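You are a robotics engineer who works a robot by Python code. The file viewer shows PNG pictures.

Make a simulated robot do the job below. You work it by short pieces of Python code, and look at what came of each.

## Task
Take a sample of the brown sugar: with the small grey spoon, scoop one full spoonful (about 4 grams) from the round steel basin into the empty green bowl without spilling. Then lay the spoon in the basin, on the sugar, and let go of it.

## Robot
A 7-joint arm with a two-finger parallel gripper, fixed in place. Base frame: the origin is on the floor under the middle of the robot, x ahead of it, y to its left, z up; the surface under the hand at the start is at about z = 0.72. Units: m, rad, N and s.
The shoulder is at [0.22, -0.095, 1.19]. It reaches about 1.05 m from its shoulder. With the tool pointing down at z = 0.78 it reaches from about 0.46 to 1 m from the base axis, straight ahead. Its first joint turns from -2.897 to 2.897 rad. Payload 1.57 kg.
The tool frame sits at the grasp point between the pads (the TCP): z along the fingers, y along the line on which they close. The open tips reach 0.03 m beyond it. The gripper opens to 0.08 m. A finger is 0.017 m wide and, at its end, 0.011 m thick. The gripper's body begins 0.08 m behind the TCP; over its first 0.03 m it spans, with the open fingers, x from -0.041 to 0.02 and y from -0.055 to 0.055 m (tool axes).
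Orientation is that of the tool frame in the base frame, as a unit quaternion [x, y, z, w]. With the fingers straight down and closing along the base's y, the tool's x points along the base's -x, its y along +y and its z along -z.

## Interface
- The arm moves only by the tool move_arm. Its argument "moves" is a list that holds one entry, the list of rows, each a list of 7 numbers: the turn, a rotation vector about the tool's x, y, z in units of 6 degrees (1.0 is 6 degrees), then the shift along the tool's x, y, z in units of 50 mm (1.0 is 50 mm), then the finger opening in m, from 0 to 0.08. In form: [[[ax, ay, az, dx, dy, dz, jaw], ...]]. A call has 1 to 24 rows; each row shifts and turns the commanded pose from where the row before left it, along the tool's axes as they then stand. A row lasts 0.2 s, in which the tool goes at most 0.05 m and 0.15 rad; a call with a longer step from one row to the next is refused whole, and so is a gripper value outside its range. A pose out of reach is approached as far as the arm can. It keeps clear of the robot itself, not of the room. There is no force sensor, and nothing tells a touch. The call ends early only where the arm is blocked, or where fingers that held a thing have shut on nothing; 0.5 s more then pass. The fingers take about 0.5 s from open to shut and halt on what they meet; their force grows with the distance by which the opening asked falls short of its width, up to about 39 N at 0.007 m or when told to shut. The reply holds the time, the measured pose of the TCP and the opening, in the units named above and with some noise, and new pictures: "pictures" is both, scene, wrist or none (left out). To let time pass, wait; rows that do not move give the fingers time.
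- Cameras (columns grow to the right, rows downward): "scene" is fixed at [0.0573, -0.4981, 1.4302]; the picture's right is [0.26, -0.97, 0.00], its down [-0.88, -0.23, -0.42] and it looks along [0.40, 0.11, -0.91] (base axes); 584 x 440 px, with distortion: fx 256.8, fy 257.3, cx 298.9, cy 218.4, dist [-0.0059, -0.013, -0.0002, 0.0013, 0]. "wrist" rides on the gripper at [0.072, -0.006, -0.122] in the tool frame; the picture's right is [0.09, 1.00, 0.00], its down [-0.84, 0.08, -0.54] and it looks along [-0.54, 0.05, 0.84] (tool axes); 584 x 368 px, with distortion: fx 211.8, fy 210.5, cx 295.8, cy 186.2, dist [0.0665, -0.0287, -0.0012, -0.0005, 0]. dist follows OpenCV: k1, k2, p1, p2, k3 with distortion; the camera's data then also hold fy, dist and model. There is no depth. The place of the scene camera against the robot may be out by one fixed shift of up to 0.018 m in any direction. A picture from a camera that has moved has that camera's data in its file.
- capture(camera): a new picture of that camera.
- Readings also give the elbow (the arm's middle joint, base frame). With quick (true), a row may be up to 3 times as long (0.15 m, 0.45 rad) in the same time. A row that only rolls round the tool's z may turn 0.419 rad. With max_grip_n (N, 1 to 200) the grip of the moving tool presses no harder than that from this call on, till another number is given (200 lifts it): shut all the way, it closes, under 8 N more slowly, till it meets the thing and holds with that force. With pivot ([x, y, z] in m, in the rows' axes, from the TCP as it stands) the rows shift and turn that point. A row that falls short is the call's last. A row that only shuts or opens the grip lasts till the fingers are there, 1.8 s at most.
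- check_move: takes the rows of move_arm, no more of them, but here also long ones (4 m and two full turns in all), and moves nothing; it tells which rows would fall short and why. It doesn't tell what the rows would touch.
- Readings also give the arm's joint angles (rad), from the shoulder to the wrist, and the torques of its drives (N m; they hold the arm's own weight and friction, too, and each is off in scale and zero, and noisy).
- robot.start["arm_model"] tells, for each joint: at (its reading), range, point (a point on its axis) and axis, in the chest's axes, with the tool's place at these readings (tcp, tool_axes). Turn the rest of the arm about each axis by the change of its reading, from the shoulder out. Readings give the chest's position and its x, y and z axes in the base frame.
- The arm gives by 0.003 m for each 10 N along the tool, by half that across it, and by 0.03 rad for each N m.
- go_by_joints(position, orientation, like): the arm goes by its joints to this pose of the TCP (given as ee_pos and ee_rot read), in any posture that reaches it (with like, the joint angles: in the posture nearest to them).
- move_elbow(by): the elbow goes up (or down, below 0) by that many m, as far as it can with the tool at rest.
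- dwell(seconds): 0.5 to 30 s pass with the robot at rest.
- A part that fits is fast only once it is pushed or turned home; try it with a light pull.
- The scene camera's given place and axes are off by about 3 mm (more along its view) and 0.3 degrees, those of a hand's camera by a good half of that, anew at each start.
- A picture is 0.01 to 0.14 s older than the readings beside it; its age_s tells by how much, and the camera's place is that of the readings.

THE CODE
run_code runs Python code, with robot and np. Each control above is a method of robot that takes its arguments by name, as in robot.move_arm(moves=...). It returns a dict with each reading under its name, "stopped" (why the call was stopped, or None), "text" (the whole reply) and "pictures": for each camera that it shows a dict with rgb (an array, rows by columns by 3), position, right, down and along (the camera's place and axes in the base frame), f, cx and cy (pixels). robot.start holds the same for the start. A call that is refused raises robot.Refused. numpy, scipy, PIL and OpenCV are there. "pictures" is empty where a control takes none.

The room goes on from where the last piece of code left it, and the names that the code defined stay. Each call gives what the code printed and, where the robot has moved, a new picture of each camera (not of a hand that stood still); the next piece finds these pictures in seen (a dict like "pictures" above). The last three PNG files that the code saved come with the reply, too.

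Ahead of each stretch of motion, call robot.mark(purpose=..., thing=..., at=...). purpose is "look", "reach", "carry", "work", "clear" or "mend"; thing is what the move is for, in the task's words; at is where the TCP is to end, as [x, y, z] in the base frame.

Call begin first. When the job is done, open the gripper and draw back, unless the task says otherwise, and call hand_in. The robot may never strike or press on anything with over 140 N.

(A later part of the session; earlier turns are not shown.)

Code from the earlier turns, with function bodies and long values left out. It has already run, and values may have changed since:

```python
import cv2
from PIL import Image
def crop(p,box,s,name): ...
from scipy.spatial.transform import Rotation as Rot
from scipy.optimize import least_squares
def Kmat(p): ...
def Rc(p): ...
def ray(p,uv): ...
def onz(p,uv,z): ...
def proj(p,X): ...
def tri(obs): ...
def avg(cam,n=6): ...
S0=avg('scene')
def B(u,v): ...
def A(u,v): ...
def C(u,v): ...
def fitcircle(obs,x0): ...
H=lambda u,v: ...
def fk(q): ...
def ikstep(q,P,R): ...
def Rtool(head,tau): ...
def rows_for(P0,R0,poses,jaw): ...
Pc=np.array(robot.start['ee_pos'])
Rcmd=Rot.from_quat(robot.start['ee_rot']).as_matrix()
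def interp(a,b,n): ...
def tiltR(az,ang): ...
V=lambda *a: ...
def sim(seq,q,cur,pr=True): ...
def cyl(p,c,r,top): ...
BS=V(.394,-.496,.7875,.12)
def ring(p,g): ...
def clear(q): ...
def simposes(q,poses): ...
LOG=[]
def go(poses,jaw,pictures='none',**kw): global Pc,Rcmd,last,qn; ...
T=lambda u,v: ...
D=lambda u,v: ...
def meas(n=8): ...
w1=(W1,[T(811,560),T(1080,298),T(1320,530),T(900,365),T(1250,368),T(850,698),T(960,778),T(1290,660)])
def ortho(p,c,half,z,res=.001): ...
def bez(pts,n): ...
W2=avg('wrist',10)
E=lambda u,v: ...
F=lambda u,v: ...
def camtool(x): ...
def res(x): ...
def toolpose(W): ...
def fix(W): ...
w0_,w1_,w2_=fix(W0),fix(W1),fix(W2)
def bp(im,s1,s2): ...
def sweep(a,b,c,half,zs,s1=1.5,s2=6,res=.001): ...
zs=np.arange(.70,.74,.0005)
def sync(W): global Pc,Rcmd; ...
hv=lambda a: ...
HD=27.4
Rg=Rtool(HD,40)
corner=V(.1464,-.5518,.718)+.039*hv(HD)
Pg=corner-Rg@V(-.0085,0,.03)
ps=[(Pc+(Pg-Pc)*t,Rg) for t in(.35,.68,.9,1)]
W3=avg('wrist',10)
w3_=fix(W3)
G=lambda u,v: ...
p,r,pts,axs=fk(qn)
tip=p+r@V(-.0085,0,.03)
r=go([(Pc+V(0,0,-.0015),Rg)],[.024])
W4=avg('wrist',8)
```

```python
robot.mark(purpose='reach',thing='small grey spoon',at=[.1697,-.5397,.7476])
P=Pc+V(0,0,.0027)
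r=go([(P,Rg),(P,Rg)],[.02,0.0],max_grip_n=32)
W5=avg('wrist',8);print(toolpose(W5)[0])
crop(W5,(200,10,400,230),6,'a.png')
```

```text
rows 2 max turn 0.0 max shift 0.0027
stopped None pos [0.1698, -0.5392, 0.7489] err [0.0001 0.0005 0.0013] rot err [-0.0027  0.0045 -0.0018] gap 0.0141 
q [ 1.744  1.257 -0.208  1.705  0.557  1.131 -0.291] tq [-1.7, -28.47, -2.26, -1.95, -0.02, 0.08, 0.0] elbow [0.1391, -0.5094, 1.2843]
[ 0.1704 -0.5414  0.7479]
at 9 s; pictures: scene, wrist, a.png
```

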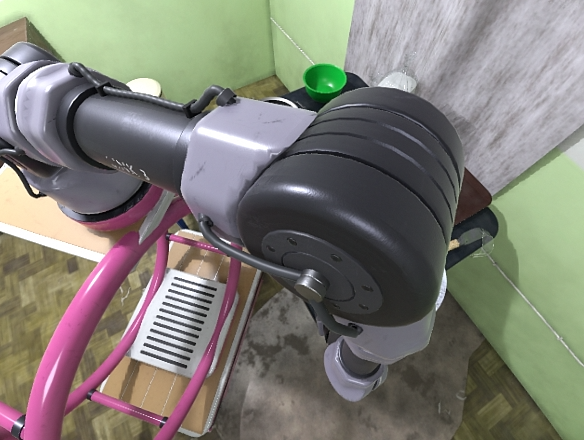

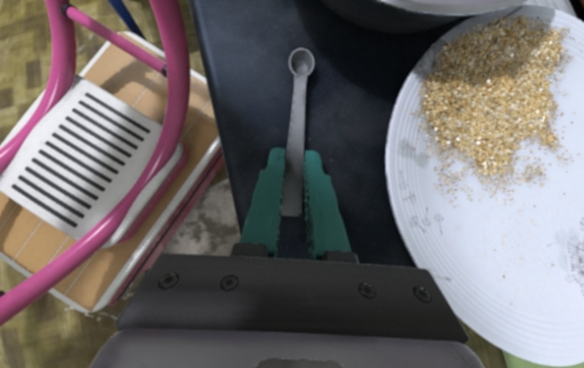

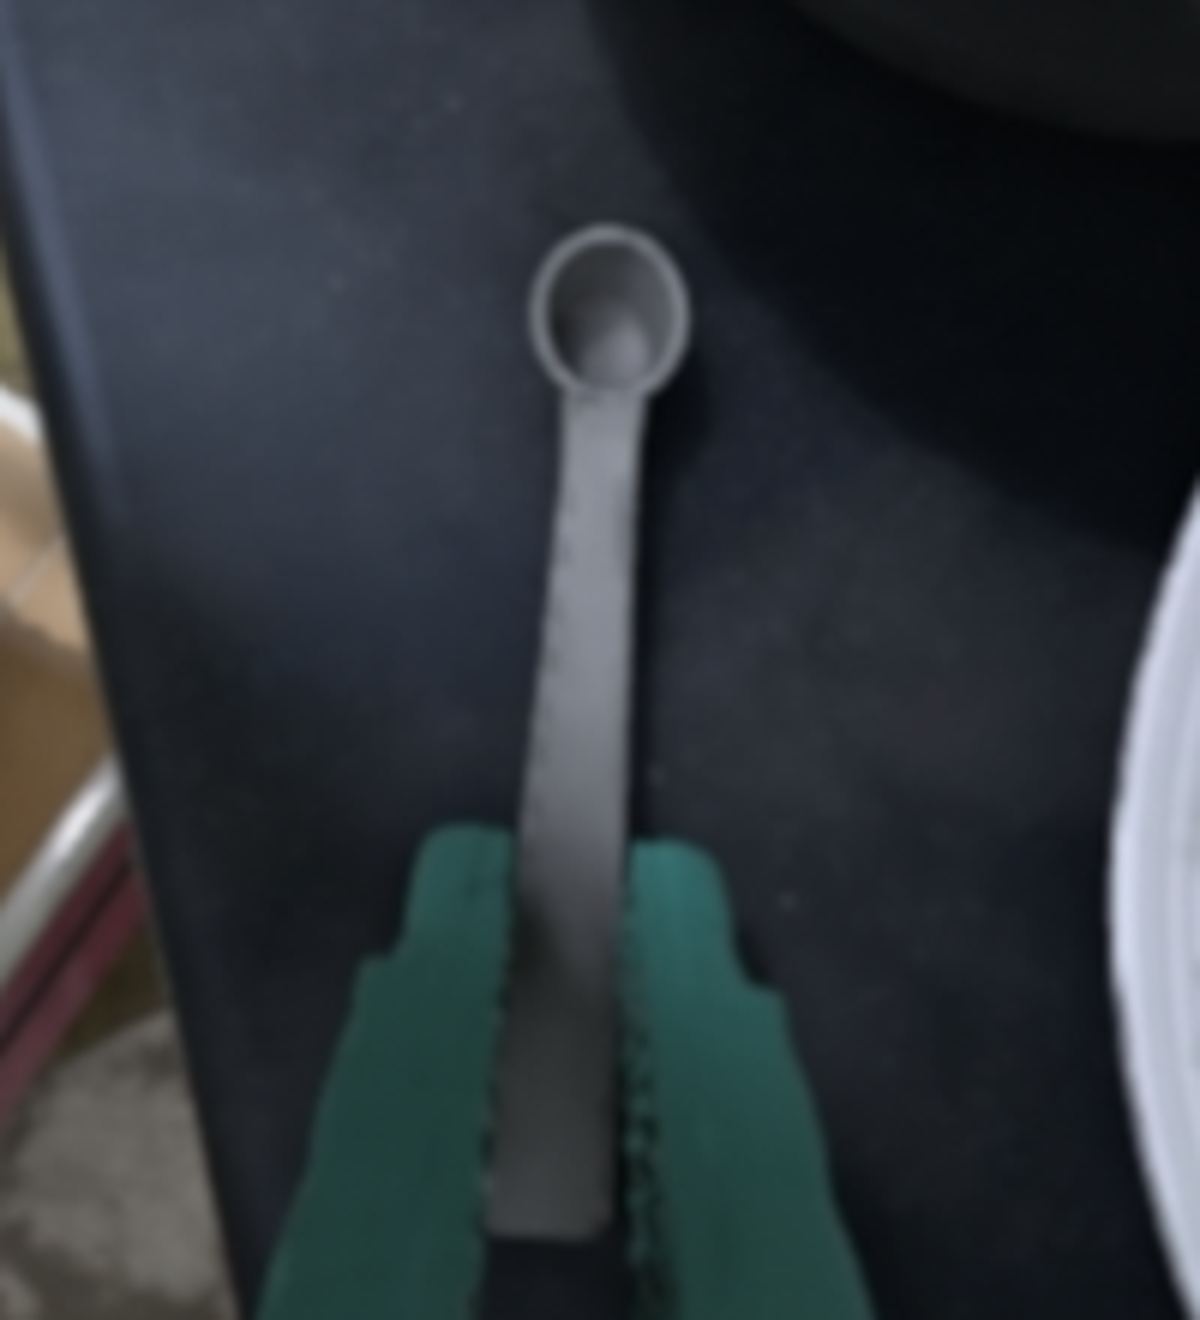

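```python
w5_=fix(W5);P5,R5=toolpose(W5)
BL=R5.T@(onz(w5_,G(609,316),.7295)-P5);print('BL',BL)
print(R5.T@(onz(w5_,G(548,1238),.724)-P5))
print(onz(w5_,[G(530,316),G(690,316),G(612,224),G(604,404)],.7295))
zz=np.arange(.73,.80,.0005)
for c in [(.46,-.47),(.475,-.50),(.45,-.45)]:print('01',c,sweep(w0_,w1_,c,.014,zz,1,4))
for c in [(.31,-.53),(.315,-.55),(.305,-.51)]:print('12',c,sweep(w2_,w1_,c,.008,zz,1,4))
w0=(w0_,[H(250,107),H(403,3),H(50,3),H(150,82),H(350,76)]);w1=(w1_,w1[1]);w2=(w2_,[T(1200,88),T(1000,40),T(1400,50)])
print('basin',fitcircle([w0,w1,w2],[.39,-.5,.79,.12]))
print('sugar edge',fitcircle([(w0_,[H(250,68),H(130,10),H(360,20),H(190,55)]),(w1_,[T(858,550),T(1080,350),T(1250,580),T(1020,738),T(900,670),T(920,415),T(1225,430)]),(w2_,[T(1230,48),T(1080,15),T(1360,20)])],[.39,-.5,.76,.1]))
Image.fromarray(np.hstack([ortho(p,BS,.14,.757,.0005) for p in (w2_,w0_,w1_)])).save('a.png')
```

```text
BL [ 0.0621 -0.0003  0.0758]
[-0.0346  0.0009  0.0022]
[[ 0.25   -0.4884  0.7295]
 [ 0.2618 -0.506   0.7295]
 [ 0.267  -0.4907  0.7295]
 [ 0.2451 -0.5028  0.7295]]
01 (0.46, -0.47) (np.float64(0.767), np.float64(0.24))
01 (0.475, -0.5) (np.float64(0.7665), np.float64(0.21))
01 (0.45, -0.45) (np.float64(0.759), np.float64(0.27))
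numpy/lib/_function_base_impl.py:3065: RuntimeWarning: invalid value encountered in divide
  c /= stddev[:, None]
numpy/lib/_function_base_impl.py:3066: RuntimeWarning: invalid value encountered in divide
  c /= stddev[None, :]
12 (0.31, -0.53) (np.float64(0.757), np.float64(0.45))
12 (0.315, -0.55) (np.float64(0.754), np.float64(0.85))
12 (0.305, -0.51) (np.float64(0.757), np.float64(0.57))
basin (array([ 0.3952, -0.5015,  0.7775,  0.1202]), array([-0.7,  0.3, -0.7,  0.3, -0.9, -1. ,  0.1,  0.3,  0.6, -0.7,  0.2, -0.5,  2.2, -0.4,  1.1, -0.4]))
sugar edge (array([ 0.3971, -0.5002,  0.7657,  0.0978]), array([-0.2, -2.4,  1.4,  0.3,  0.6,  0.7, -0.8, -0.2, -0.8,  0.4, -0.5,  0.9, -3.6,  3.9]))
at 9 s; pictures: a.png
```

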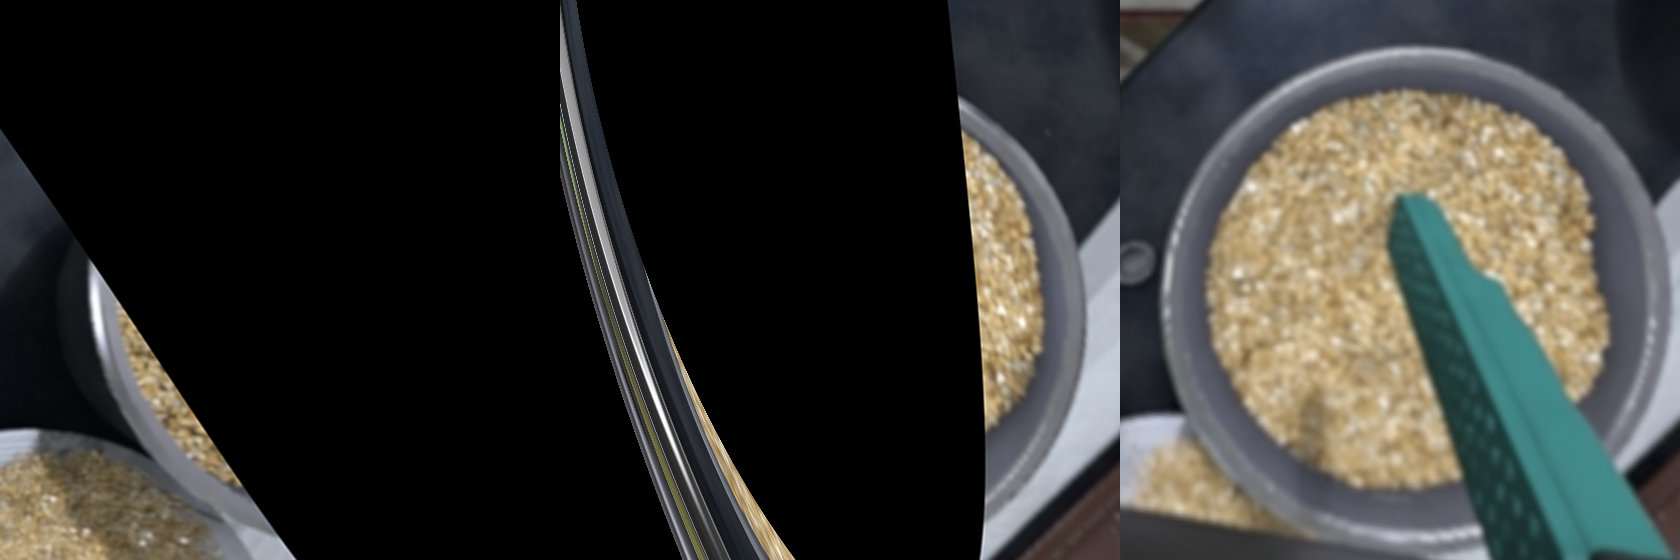

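```python
def sp(b,head,pitch):
    R=Rtool(head,40+pitch);return (np.array(b)-R@BL,R)
b0=Pc+Rcmd@BL;print(b0)
h=hv(HD)
ps=[sp(b0+V(0,0,.008)-.001*h,HD,0),sp(b0+V(0,0,.027)-.005*h,HD,0),sp(b0+V(0,0,.052)-.006*h,HD,0),sp(b0+V(0,0,.074)-.002*h,26.5,0),sp(V(.270,-.498,.818),25,0),sp(V(.292,-.501,.824),23,-1),sp(V(.315,-.505,.824),21,-3),sp(V(.33,-.508,.822),20,-5)]
robot.mark(purpose='carry',thing='small grey spoon',at=ps[-1][0].tolist())
r=go(ps,0.0)
W6=avg('wrist',8);w6_=fix(W6);S6=avg('scene',4);print(toolpose(W6)[0])
crop(W6,(150,0,450,230),5,'a.png')
for y in np.arange(-.43,-.58,-.02):
    print(round(y,2),[tuple(map(float,sweep(w6_,w1_,(x,y),.012,zz,1,4))) for x in np.arange(.33,.46,.02)])
```

```text
[ 0.255  -0.4952  0.7295]
rows 8 max turn 0.049 max shift 0.025
stopped None pos [0.2439, -0.5399, 0.8477] err [ 0.0025  0.0006 -0.0007] rot err [ 0.0056  0.0037 -0.0077] gap 0.014 
q [ 1.58   0.984 -0.232  1.976  0.749  1.019 -0.154] tq [0.6, -27.83, -3.04, -2.82, 0.21, 0.38, -0.12] elbow [0.2077, -0.4781, 1.3983]
[ 0.243  -0.542   0.8484]
-0.43 [(0.7375, 0.64), (0.756, 0.39), (0.73, 0.53), (0.7605, 0.36), (0.7455, 0.31), (0.7535, 0.18), (0.732, 0.27)]
-0.45 [(0.755, 0.56), (0.7945, 0.31), (0.761, 0.36), (0.7995, 0.25), (0.7355, 0.22), (0.732, 0.34), (0.7445, 0.15)]
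-0.47 [(0.755, 0.35), (0.796, 0.4), (0.757, 0.27), (0.7385, 0.32), (0.757, 0.28), (0.751, 0.25), (0.7485, 0.29)]
-0.49 [(0.7535, 0.54), (0.7515, 0.44), (0.7725, 0.2), (0.762, 0.24), (0.789, 0.28), (0.753, 0.11), (0.7515, 0.23)]
-0.51 [(0.788, 0.22), (0.7545, 0.34), (0.7935, 0.27), (0.7655, 0.19), (0.736, 0.38), (0.747, 0.21), (0.768, 0.14)]
-0.53 [(0.7515, 0.31), (0.754, 0.39), (0.762, 0.35), (0.75, 0.28), (0.744, 0.25), (0.79, 0.31), (0.7355, 0.29)]
-0.55 [(0.7815, 0.25), (0.758, 0.26), (0.756, 0.38), (0.757, 0.36), (0.7515, 0.43), (0.7405, 0.4), (0.789, 0.47)]
-0.57 [(0.757, 0.55), (0.758, 0.26), (0.756, 0.43), (0.7545, 0.24), (0.748, 0.21), (0.781, 0.26), (0.7345, 0.47)]
at 11 s; pictures: scene, wrist, a.png
```

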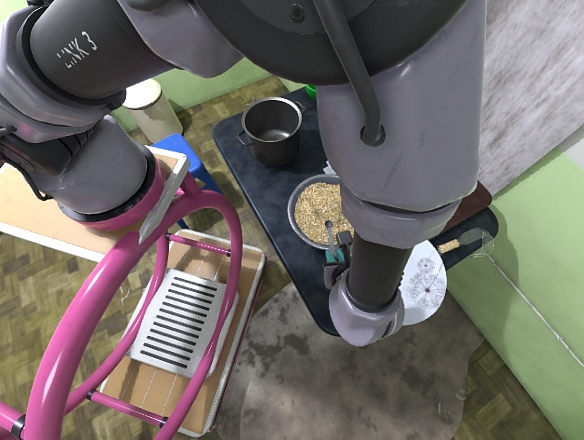

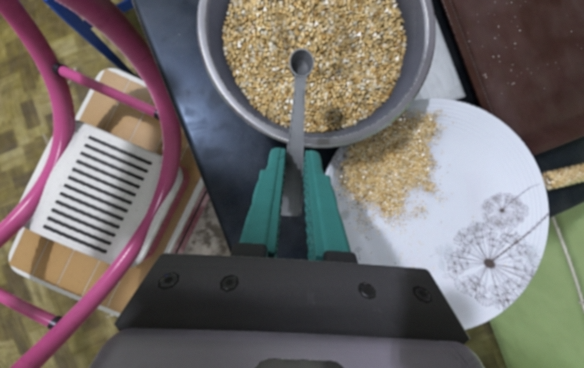

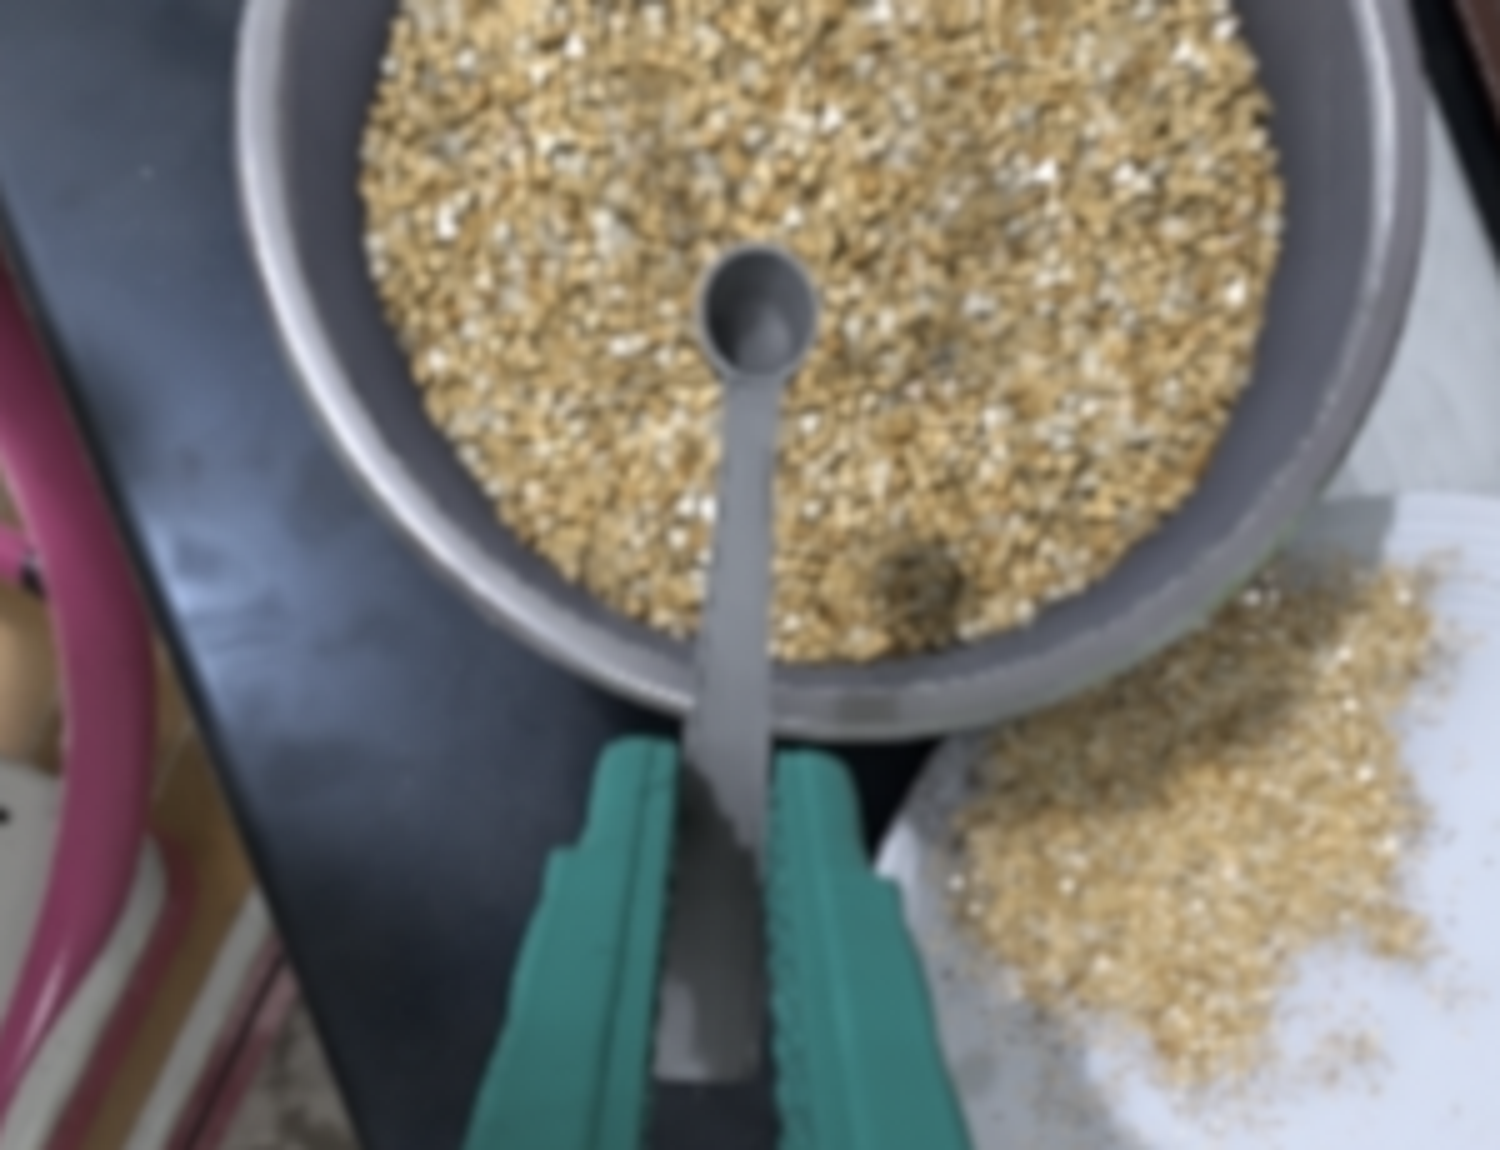

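```python
bs=bez([V(.33,-.508,.822),V(.355,-.51,.815),V(.36,-.51,.79)],6)
ps=[sp(b,20-5*t,-5-40*t) for b,t in zip(bs,np.arange(1,7)/6)]
robot.mark(purpose='carry',thing='small grey spoon',at=ps[-1][0].tolist())
r=go(ps,0.0)
W7=avg('wrist',8);w7_=fix(W7);S7=avg('scene',4);print(toolpose(W7)[0])
crop(W7,(130,0,470,230),4,'a.png')
def hmap(a,b,c,half,zz,shift=(0,0),win=6):
    out=[]
    for z in zz:
        x=bp(ortho(a,c,half,z),.8,3);y=bp(ortho(b,(c[0]+shift[0],c[1]+shift[1]),half,z),.8,3)
        f=lambda m:cv2.GaussianBlur(m,(0,0),win)
        out.append(f(x*y)/np.sqrt(f(x*x)*f(y*y)+1e-9))
    out=np.array(out);return zz[out.argmax(0)],out.max(0)
zz=np.arange(.74,.78,.0005)
best=max(((hmap(w6_,w7_,(.37,-.5),.08,zz,(0,s))[1][30:130,30:110].mean(),s) for s in np.arange(-.004,.0041,.001)));print(best)
Z,Cc=hmap(w6_,w7_,(.39,-.5),.1,zz,(0,best[1]))
print('x',np.arange(.29,.49,.001)[10::10].round(2))
for i in range(30,180,10):print(round(-.4-i*.001,2),[int(round(z*1000)) if c>.45 else 0 for z,c in zip(Z[i,10::10],Cc[i,10::10])])
```

```text
rows 6 max turn 0.117 max shift 0.0135
stopped None pos [0.307, -0.5239, 0.8706] err [ 0.0003  0.0007 -0.0003] rot err [ 0.005   0.0021 -0.0031] gap 0.014 
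q [ 0.881  0.869 -0.524  2.201  1.016  0.393  0.452] tq [-0.3, -23.48, -4.55, -4.11, 0.11, -0.1, -0.14] elbow [0.4322, -0.3815, 1.4414]
[ 0.3078 -0.5244  0.8703]
(np.float32(0.38063136), np.float64(0.001))
x [0.3  0.31 0.32 0.33 0.34 0.35 0.36 0.37 0.38 0.39 0.4  0.41 0.42 0.43 0.44 0.45 0.46 0.47 0.48]
-0.43 [780, 780, 780, 759, 761, 763, 0, 0, 0, 0, 0, 0, 0, 0, 0, 0, 0, 0, 0]
-0.44 [780, 780, 758, 758, 760, 761, 0, 0, 0, 0, 0, 0, 0, 0, 0, 0, 0, 0, 0]
-0.45 [780, 758, 758, 759, 761, 761, 763, 0, 0, 0, 0, 0, 0, 0, 0, 0, 0, 0, 0]
-0.46 [759, 759, 760, 761, 761, 762, 764, 0, 0, 0, 0, 0, 0, 0, 0, 0, 0, 0, 0]
-0.47 [760, 760, 761, 760, 759, 0, 0, 0, 0, 0, 0, 0, 0, 0, 0, 0, 0, 0, 0]
-0.48 [760, 761, 760, 759, 757, 758, 0, 0, 0, 0, 0, 0, 0, 0, 0, 0, 0, 0, 0]
-0.49 [760, 760, 760, 760, 758, 0, 0, 0, 0, 0, 0, 0, 0, 0, 0, 0, 0, 0, 0]
-0.5 [760, 760, 760, 760, 760, 0, 0, 0, 0, 0, 0, 0, 0, 0, 0, 0, 0, 0, 0]
-0.51 [760, 760, 760, 0, 0, 0, 0, 0, 771, 0, 0, 0, 0, 0, 0, 0, 0, 0, 0]
-0.52 [0, 0, 0, 0, 0, 0, 0, 0, 770, 0, 0, 0, 0, 0, 0, 0, 0, 0, 0]
-0.53 [0, 0, 757, 756, 758, 760, 0, 766, 767, 0, 0, 0, 0, 0, 0, 0, 0, 0, 0]
-0.54 [760, 759, 758, 758, 0, 762, 762, 0, 0, 0, 0, 0, 0, 0, 0, 0, 0, 0, 0]
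-0.55 [0, 760, 760, 759, 0, 762, 763, 763, 761, 760, 0, 0, 0, 0, 0, 0, 0, 0, 0]
-0.56 [0, 762, 761, 761, 761, 763, 764, 764, 761, 759, 756, 0, 0, 0, 0, 0, 0, 0, 0]
-0.57 [0, 0, 761, 760, 761, 763, 764, 764, 763, 760, 757, 0, 0, 0, 0, 0, 0, 0, 0]
at 12 s; pictures: scene, wrist, a.png
```

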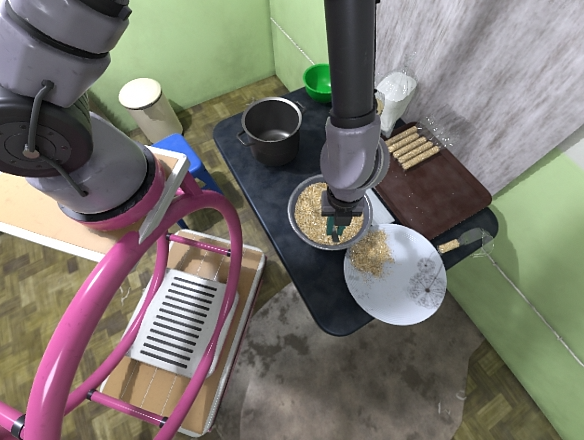

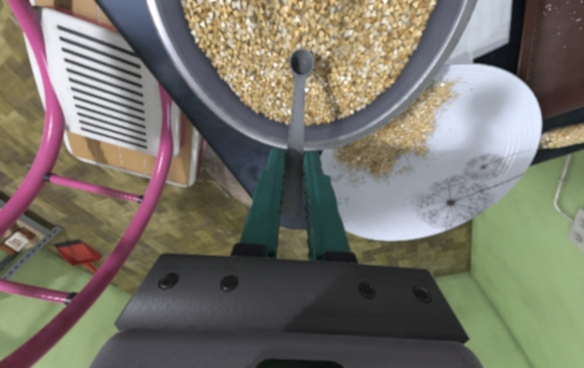

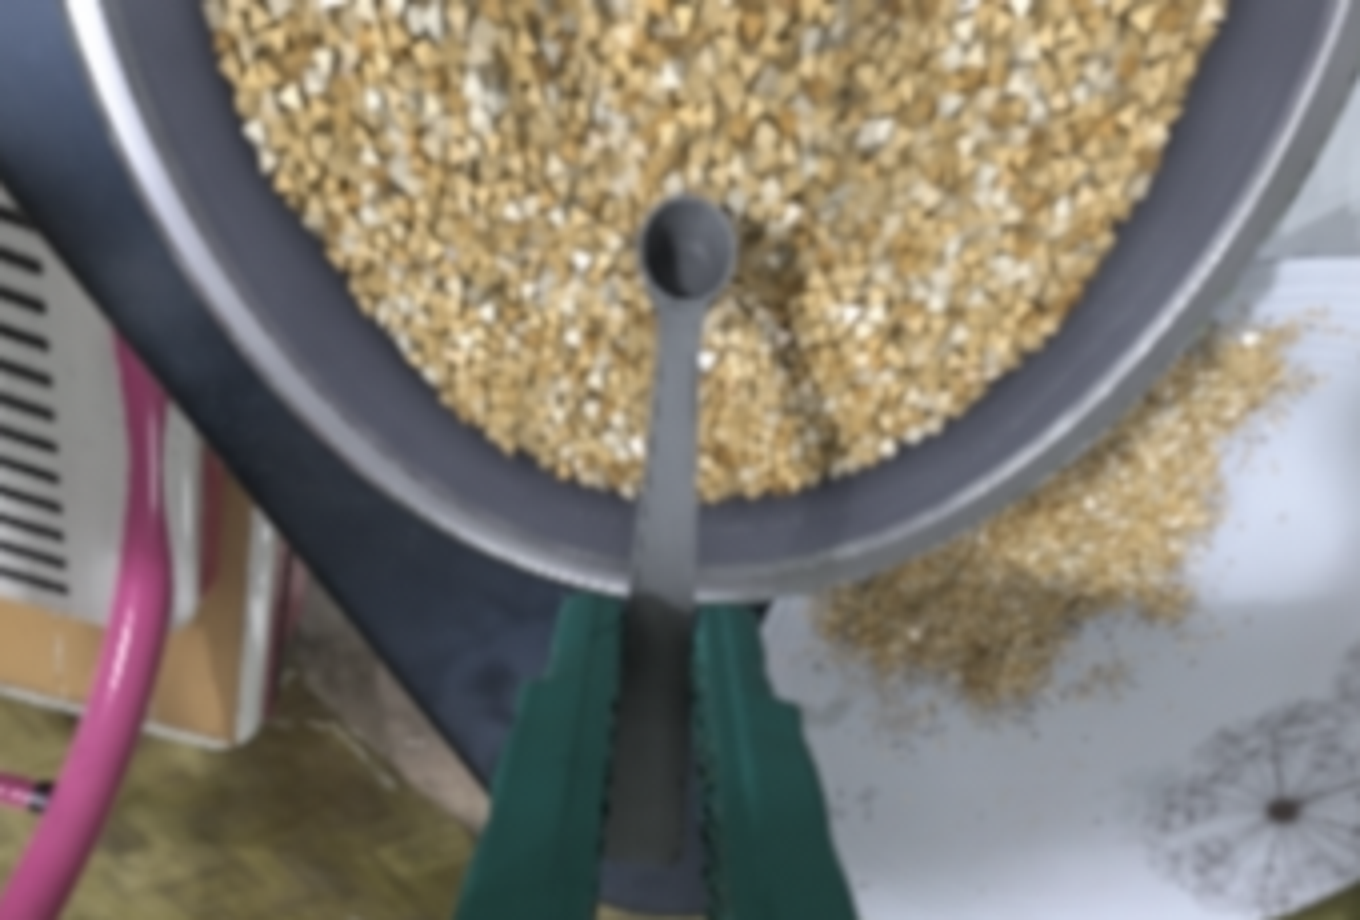

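```python
h=hv(15);o=V(.36,-.51,0)
sc=lambda s,z,p:sp(o+s*h+V(0,0,z),15,p)
ps=[sc(.007,.780,-45),sc(.015,.770,-45),sc(.023,.761,-45),sc(.031,.754,-44),sc(.040,.750,-41),sc(.049,.748,-36)]
robot.mark(purpose='work',thing='brown sugar in the round steel basin',at=ps[-1][0].tolist())
r=go(ps,0.0)
W8=avg('wrist',4);print(toolpose(W8)[0])
crop(W8,(200,10,400,230),6,'a.png')
```

```text
rows 6 max turn 0.087 max shift 0.0128
stopped None pos [0.3443, -0.5136, 0.8202] err [0.0019 0.0014 0.001 ] rot err [0.0004 0.0033 0.0011] gap 0.014 
q [ 1.101  0.927 -0.25   2.161  1.251  0.318  0.227] tq [-0.81, -25.84, -2.48, -1.76, 0.21, 0.13, -0.07] elbow [0.3793, -0.4269, 1.4205]
[ 0.3458 -0.5163  0.8181]
at 17 s; pictures: scene, wrist, a.png
```

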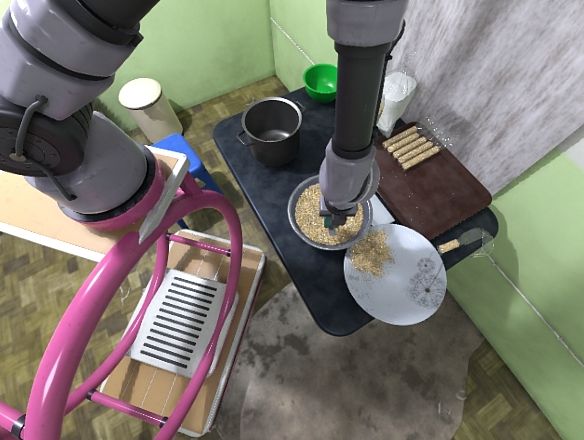

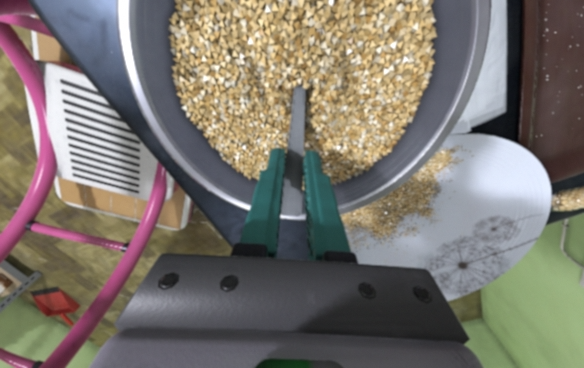

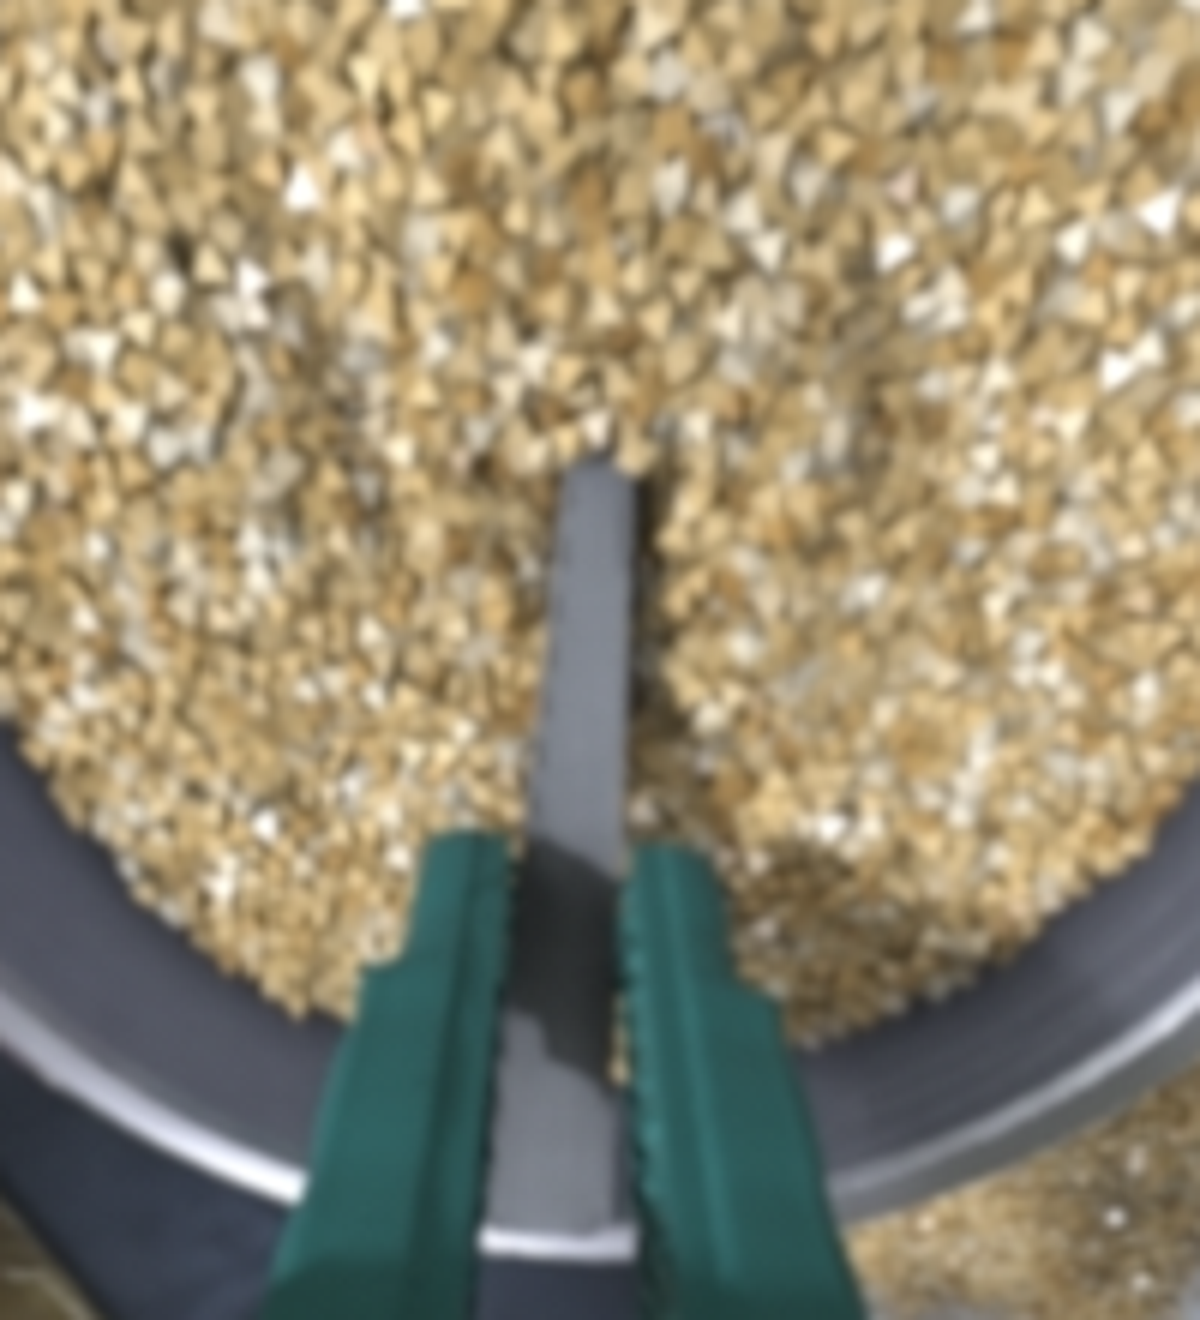

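```python
ps=[sc(.056,.748,-31),sc(.063,.749,-26),sc(.069,.752,-21),sc(.074,.756,-16),sc(.078,.762,-11),sc(.081,.769,-7),sc(.082,.777,-4),sc(.082,.785,-2),sc(.082,.793,-2),sc(.082,.798,-2),sc(.082,.80,-2)]
robot.mark(purpose='work',thing='brown sugar in the round steel basin',at=ps[-1][0].tolist())
r=go(ps,0.0)
W9=avg('wrist',6);S9=avg('scene',6);print(toolpose(W9)[0])
crop(W9,(200,10,400,230),6,'a.png');crop(S9,(275,160,400,270),8,'b.png')
```

```text
rows 11 max turn 0.087 max shift 0.008
stopped None pos [0.348, -0.5143, 0.8216] err [ 0.0011 -0.0005  0.0002] rot err [0.0042 0.0062 0.0009] gap 0.014 
q [ 1.555  1.019 -0.03   2.066  1.033  0.813 -0.129] tq [-0.66, -26.79, -0.58, -2.36, 0.02, 0.54, -0.09] elbow [0.2255, -0.4857, 1.3818]
[ 0.3496 -0.5154  0.8213]
at 20 s; pictures: scene, wrist, a.png, b.png
```

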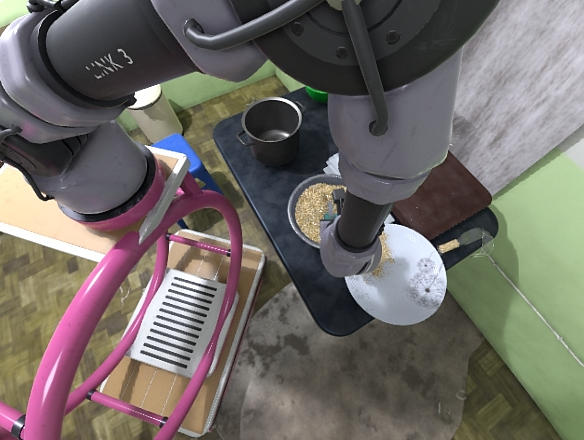

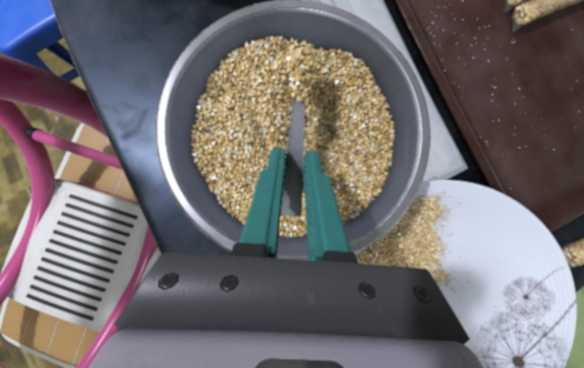

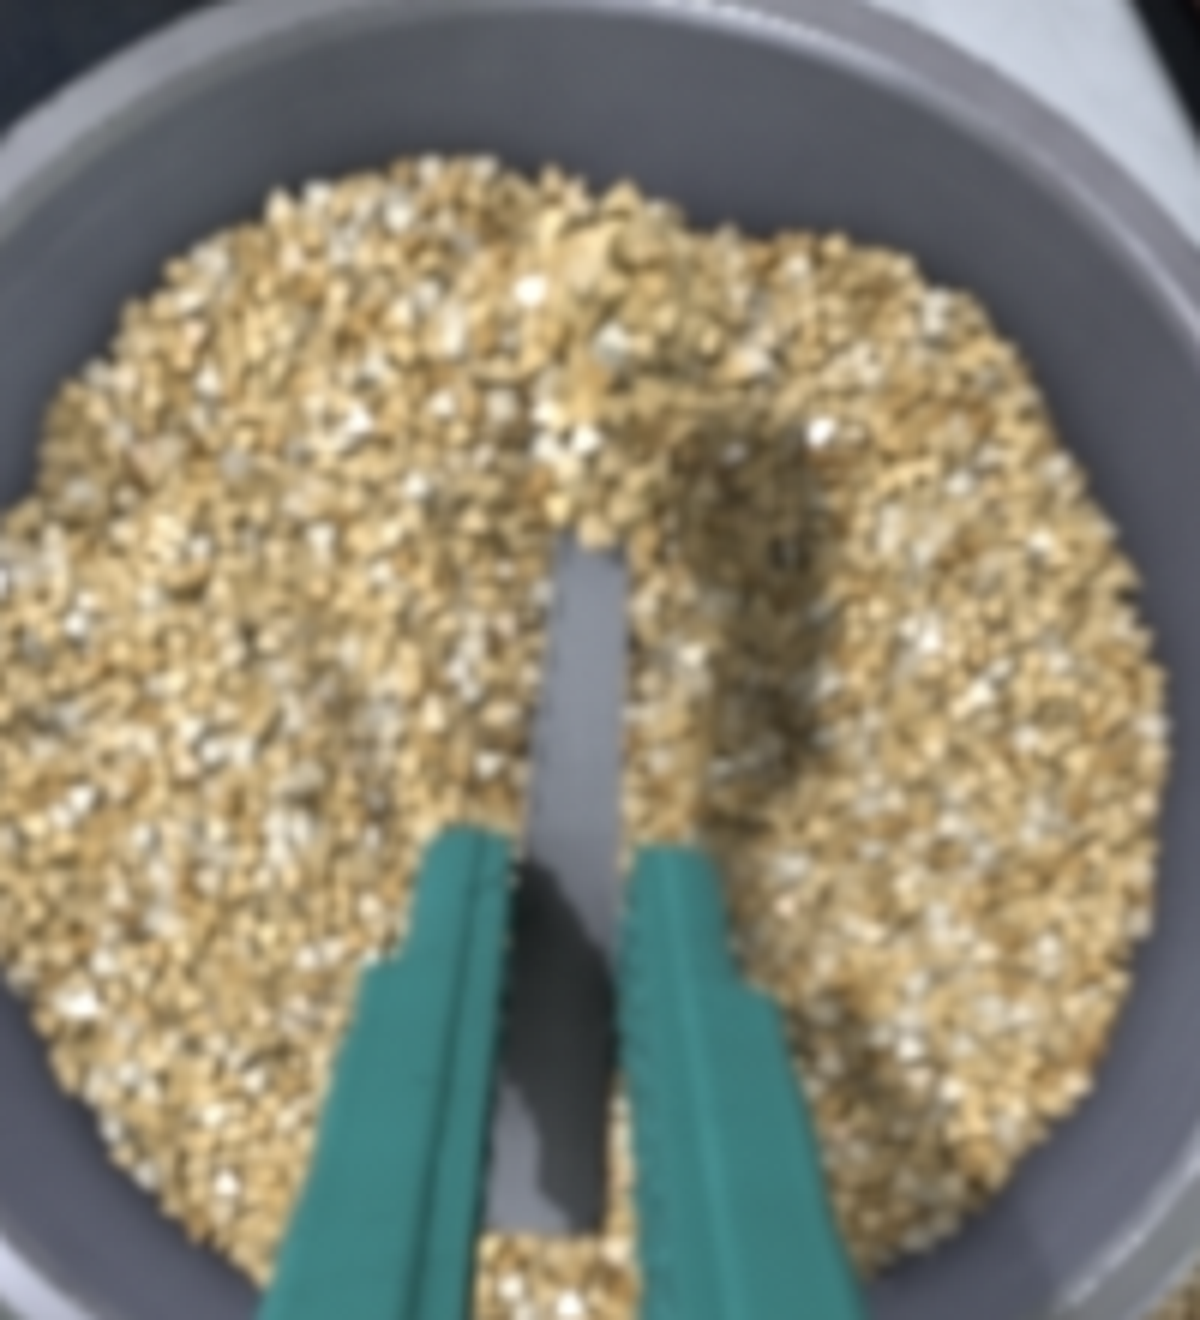

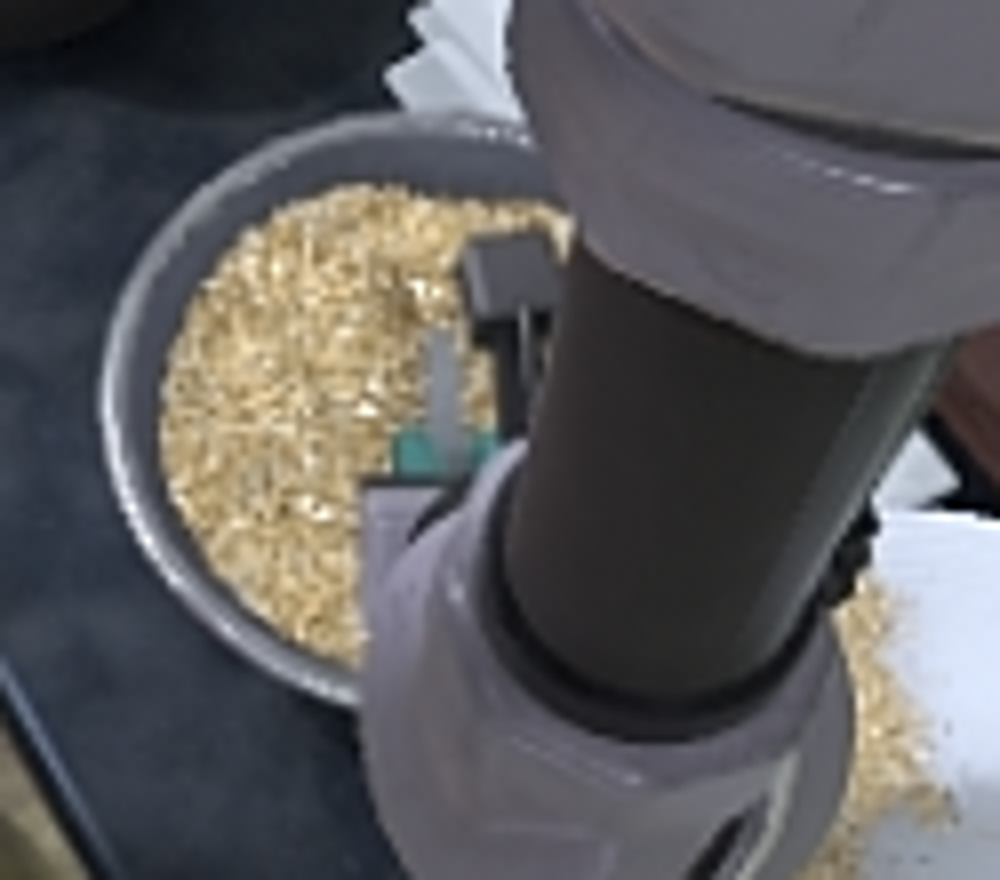

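```python
known=[(V(.256,-.4945,.7295),D(318,243)),(V(.1468,-.552,.724),D(490,983)),(V(.6542,-.4932,.7196),A(567,445)),(V(.565,-.4466,.7206),A(493,519)),(V(.5578,-.2425,.934),A(210,275)),(V(.5578,-.3325,.934),A(343,300))]
BS=V(.3952,-.5015,.7795,.12)
rim=[B(100,410),B(785,420),B(440,110),B(440,722),B(200,188),B(690,205),B(200,620)]
def sfix(S,x):
    R=Rot.from_rotvec(x[3:]).as_matrix()@Rc(S);return dict(S,position=S['position']+x[:3],right=R[:,0],down=R[:,1],along=R[:,2])
def res(x):
    s=sfix(S0,x)
    return np.r_[np.concatenate([proj(s,X)[0]-uv for X,uv in known])/.7,(np.linalg.norm(onz(s,rim,BS[2])[:,:2]-BS[:2],axis=1)-BS[3])/.002,x[:3]/.01,x[3:]/.005]
s=least_squares(res,np.zeros(6));SC=s.x;print(SC,s.fun.round(1));s0_=sfix(S0,SC)
gs=[C(440,225),C(701,235),C(565,142),C(570,319),C(472,171),C(670,178),C(475,285),C(665,295)]
print('green',fitcircle([(s0_,gs),(w0_,[H(422,509),H(485,490),H(548,514),H(450,495),H(520,497)])],[.9,-.37,.8,.08]))
print('pot',fitcircle([(s0_,[C(68,490),C(435,460),C(270,341),C(240,616),C(120,580),C(380,560)]),(w0_,[H(610,170),H(761,300),H(610,444),H(466,280),H(510,210),H(710,207),H(520,418)])],[.62,-.28,.85,.09]))
print('pot handle',tri([(s0_,C(452,410)),(w0_,H(487,410))]),tri([(s0_,C(405,370)),(w0_,H(527,437))]))
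print('bag',onz(w1_,[T(1543,535),T(1620,445),T(1620,630)],.73),onz(s0_,[C(690,430),C(920,400),C(820,470),C(820,325)],.86))
def cosprof(n):
    t=np.arange(1,n+1)/n;return (1-np.cos(np.pi*t))/2
def bezt(pts,ts):
    d=np.array([pts[0]]+bez(pts,300));L=np.r_[0,np.cumsum(np.linalg.norm(np.diff(d,axis=0),axis=1))]
    return [np.array([np.interp(t*L[-1],L,d[:,k]) for k in range(3)]) for t in ts]
b0=Pc+Rcmd@BL;b1=V(.478,-.470,.855);b2=V(.87,-.372,.845)
p1=[sp(b,15-4*t,-2) for b,t in zip(bezt([b0,b0+V(.01,.005,.03),b1],cosprof(10)),cosprof(10))]
p2=[sp(b,11-13*min(1,t*1.4),-2) for b,t in zip(bezt([b1,V(.58,-.41,.925),V(.78,-.37,.92),b2],cosprof(24)),cosprof(24))]
print(simposes(qn,p1+p2))
for p,r in p2[::3]:print(p+r@BL,p)
```

```text
[ 0.0016 -0.0072 -0.0015  0.0048  0.0031  0.0014] [ 0.5  0.2  1.7 -0.8 -0.3  0.6 -0.9 -0.4  0.9 -1.3 -0.1 -1.3  0.   0.4  0.5 -0.2  0.5  2.1 -0.4  0.2 -0.7 -0.1  1.   0.6  0.3]
green (array([ 0.9187, -0.3691,  0.7817,  0.0826]), array([-0.8, -0.2,  0.5, -1.5, -0.1,  0.1, -1.9, -0.8,  0.5,  0.8,  0.5, -0. ,  0.8]))
pot (array([ 0.6033, -0.2707,  0.859 ,  0.088 ]), array([ 0.4,  1.6,  1.7,  0.3,  0.2, -0.7,  1.2, -0.2, -0.3, -0.7,  0. , -0.9, -0.5]))
pot handle (array([ 0.6859, -0.352 ,  0.8411]), [array([-0.6,  1. ]), array([-1.2,  2.1])]) (array([ 0.7057, -0.3219,  0.8441]), [array([-0.4,  0.8]), array([-0.7,  1.6])])
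bag [[ 0.6695 -0.5204  0.73  ]
 [ 0.7042 -0.4749  0.73  ]
 [ 0.7222 -0.5806  0.73  ]] [[ 0.687  -0.4766  0.86  ]
 [ 0.7371 -0.5855  0.86  ]
 [ 0.6768 -0.5437  0.86  ]
 [ 0.7778 -0.5283  0.86  ]]
(array([ 0.7063,  0.9518,  0.158 ,  1.9871,  2.4086,  0.4849, -0.1027]), np.float64(0.0001), np.float64(0.11), np.float64(4.15), {'pot': 0.034, 'bag': 0.032, 'bag2': 0.133, 'green': 0.045, 'basin': 0.063, 'table': 0.071})
[ 0.4794 -0.4692  0.8559] [ 0.3856 -0.4876  0.8774]
[ 0.5003 -0.4579  0.8684] [ 0.4062 -0.4745  0.8898]
[ 0.5476 -0.4372  0.8875] [ 0.4528 -0.4499  0.909 ]
[ 0.6172 -0.4138  0.9017] [ 0.5219 -0.4212  0.9232]
[ 0.6979 -0.3934  0.9035] [ 0.6023 -0.3949  0.9249]
[ 0.7746 -0.3795  0.891 ] [ 0.6791 -0.3765  0.9125]
[ 0.833  -0.3731  0.8691] [ 0.7375 -0.37    0.8905]
[ 0.8643 -0.3719  0.8495] [ 0.7687 -0.3689  0.871 ]
at 20 s; pictures: none, as the robot has not moved
```

```python
GB=V(.91,-.369,.79,.082)
qg=simposes(qn,p1+p2)[0]
R0=p2[-1][1]
for hd,phi in [(0,45),(0,60),(26,30),(26,45),(50,20),(50,35),(70,0),(70,15),(90,0),(110,0),(110,-15)]:
    R=tiltR(hd+phi,110)@Rtool(hd,38)
    ps=[(b-r@BL,r) for b,r in interp((b2,R0),(V(.9,-.369,.785),R),20)]
    print(hd,phi,*simposes(qg,ps))
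    print('   ',robot.check_move(moves=[rows_for(Pc,Rcmd,[p1[-1]]+p2[3::4]+ps[1::2],0)])['text'])
robot.mark(purpose='carry',thing='spoonful of brown sugar',at=p1[-1][0].tolist())
r=go(p1,0.0)
W10=avg('wrist',6);S10=avg('scene',6);print(toolpose(W10)[0])
crop(W10,(250,20,350,130),10,'a.png');crop(S10,(275,140,400,270),8,'b.png')
```

```text
0 45 [-0.1165  1.6757 -0.2919  0.673   2.8623 -1.9851  0.5808] 0.0001 0.18 7.77 {'pot': 0.052, 'bag': 0.039, 'bag2': 0.136, 'green': 0.03, 'basin': 0.24, 'table': 0.046}
    every row is in reach
0 60 [-0.5438  1.7682 -0.878   1.2308  2.8623 -1.1646  0.5777] 0.0001 0.16 7.11 {'pot': 0.048, 'bag': 0.04, 'bag2': 0.138, 'green': 0.013, 'basin': 0.237, 'table': 0.022}
    every row is in reach
26 30 [-0.177   1.5746 -0.4223  0.8602  2.8623 -1.6933  0.2013] 0.0001 0.12 6.43 {'pot': 0.053, 'bag': 0.036, 'bag2': 0.133, 'green': 0.046, 'basin': 0.24, 'table': 0.065}
    every row is in reach
26 45 [-0.6156  1.7319 -0.9714  1.3949  2.8617 -0.8401  0.1895] 0.0001 0.12 6.27 {'pot': 0.049, 'bag': 0.037, 'bag2': 0.135, 'green': 0.03, 'basin': 0.237, 'table': 0.046}
    every row is in reach
50 20 [-0.2561  1.4937 -0.5109  1.0886  2.7301 -1.3709 -0.0534] 0.0 0.1 5.57 {'pot': 0.053, 'bag': 0.034, 'bag2': 0.131, 'green': 0.055, 'basin': 0.239, 'table': 0.074}
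    every row is in reach
50 35 [-0.7045  1.7806 -1.0891  1.5657  2.8309 -0.4643 -0.1002] 0.0001 0.11 5.86 {'pot': 0.048, 'bag': 0.035, 'bag2': 0.133, 'green': 0.04, 'basin': 0.236, 'table': 0.059}
    every row is in reach
70 0 [ 0.0092  1.6362 -0.0863  0.536   2.7458 -1.9798 -0.2647] 0.0001 0.14 6.37 {'pot': 0.056, 'bag': 0.032, 'bag2': 0.123, 'green': 0.06, 'basin': 0.241, 'table': 0.083}
    every row is in reach
70 15 [-0.3857  1.4639 -0.6567  1.3402  2.538  -0.98   -0.1734] 0.0 0.09 5.15 {'pot': 0.052, 'bag': 0.033, 'bag2': 0.129, 'green': 0.058, 'basin': 0.239, 'table': 0.078}
    every row is in reach
90 0 [-0.1678  1.4004 -0.3241  1.1857  2.4068 -1.3122 -0.3085] 0.0 0.11 4.96 {'pot': 0.054, 'bag': 0.032, 'bag2': 0.124, 'green': 0.06, 'basin': 0.24, 'table': 0.083}
    every row is in reach
110 0 [-0.5501  1.5348 -0.8827  1.5578  2.2336 -0.4982 -0.3456] 0.0 0.09 5.07 {'pot': 0.051, 'bag': 0.031, 'bag2': 0.124, 'green': 0.059, 'basin': 0.238, 'table': 0.083}
    every row is in reach
110 -15 [-0.0214  1.4647 -0.0659  0.9702  2.3659 -1.627  -0.499 ] 0.0 0.14 5.38 {'pot': 0.056, 'bag': 0.03, 'bag2': 0.118, 'green': 0.061, 'basin': 0.241, 'table': 0.08}
    every row is in reach
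rows 10 max turn 0.011 max shift 0.0111
stopped None pos [0.3851, -0.4871, 0.8743] err [ 0.0009  0.0014 -0.0021] rot err [0.0063 0.007  0.0032] gap 0.014 
q [ 1.515  0.874  0.017  2.217  1.173  0.759 -0.105] tq [-0.82, -25.38, -0.11, -2.24, 0.14, 0.52, -0.1] elbow [0.2405, -0.4557, 1.4351]
[ 0.3867 -0.4887  0.8749]
at 23 s; pictures: scene, wrist, a.png, b.png
```

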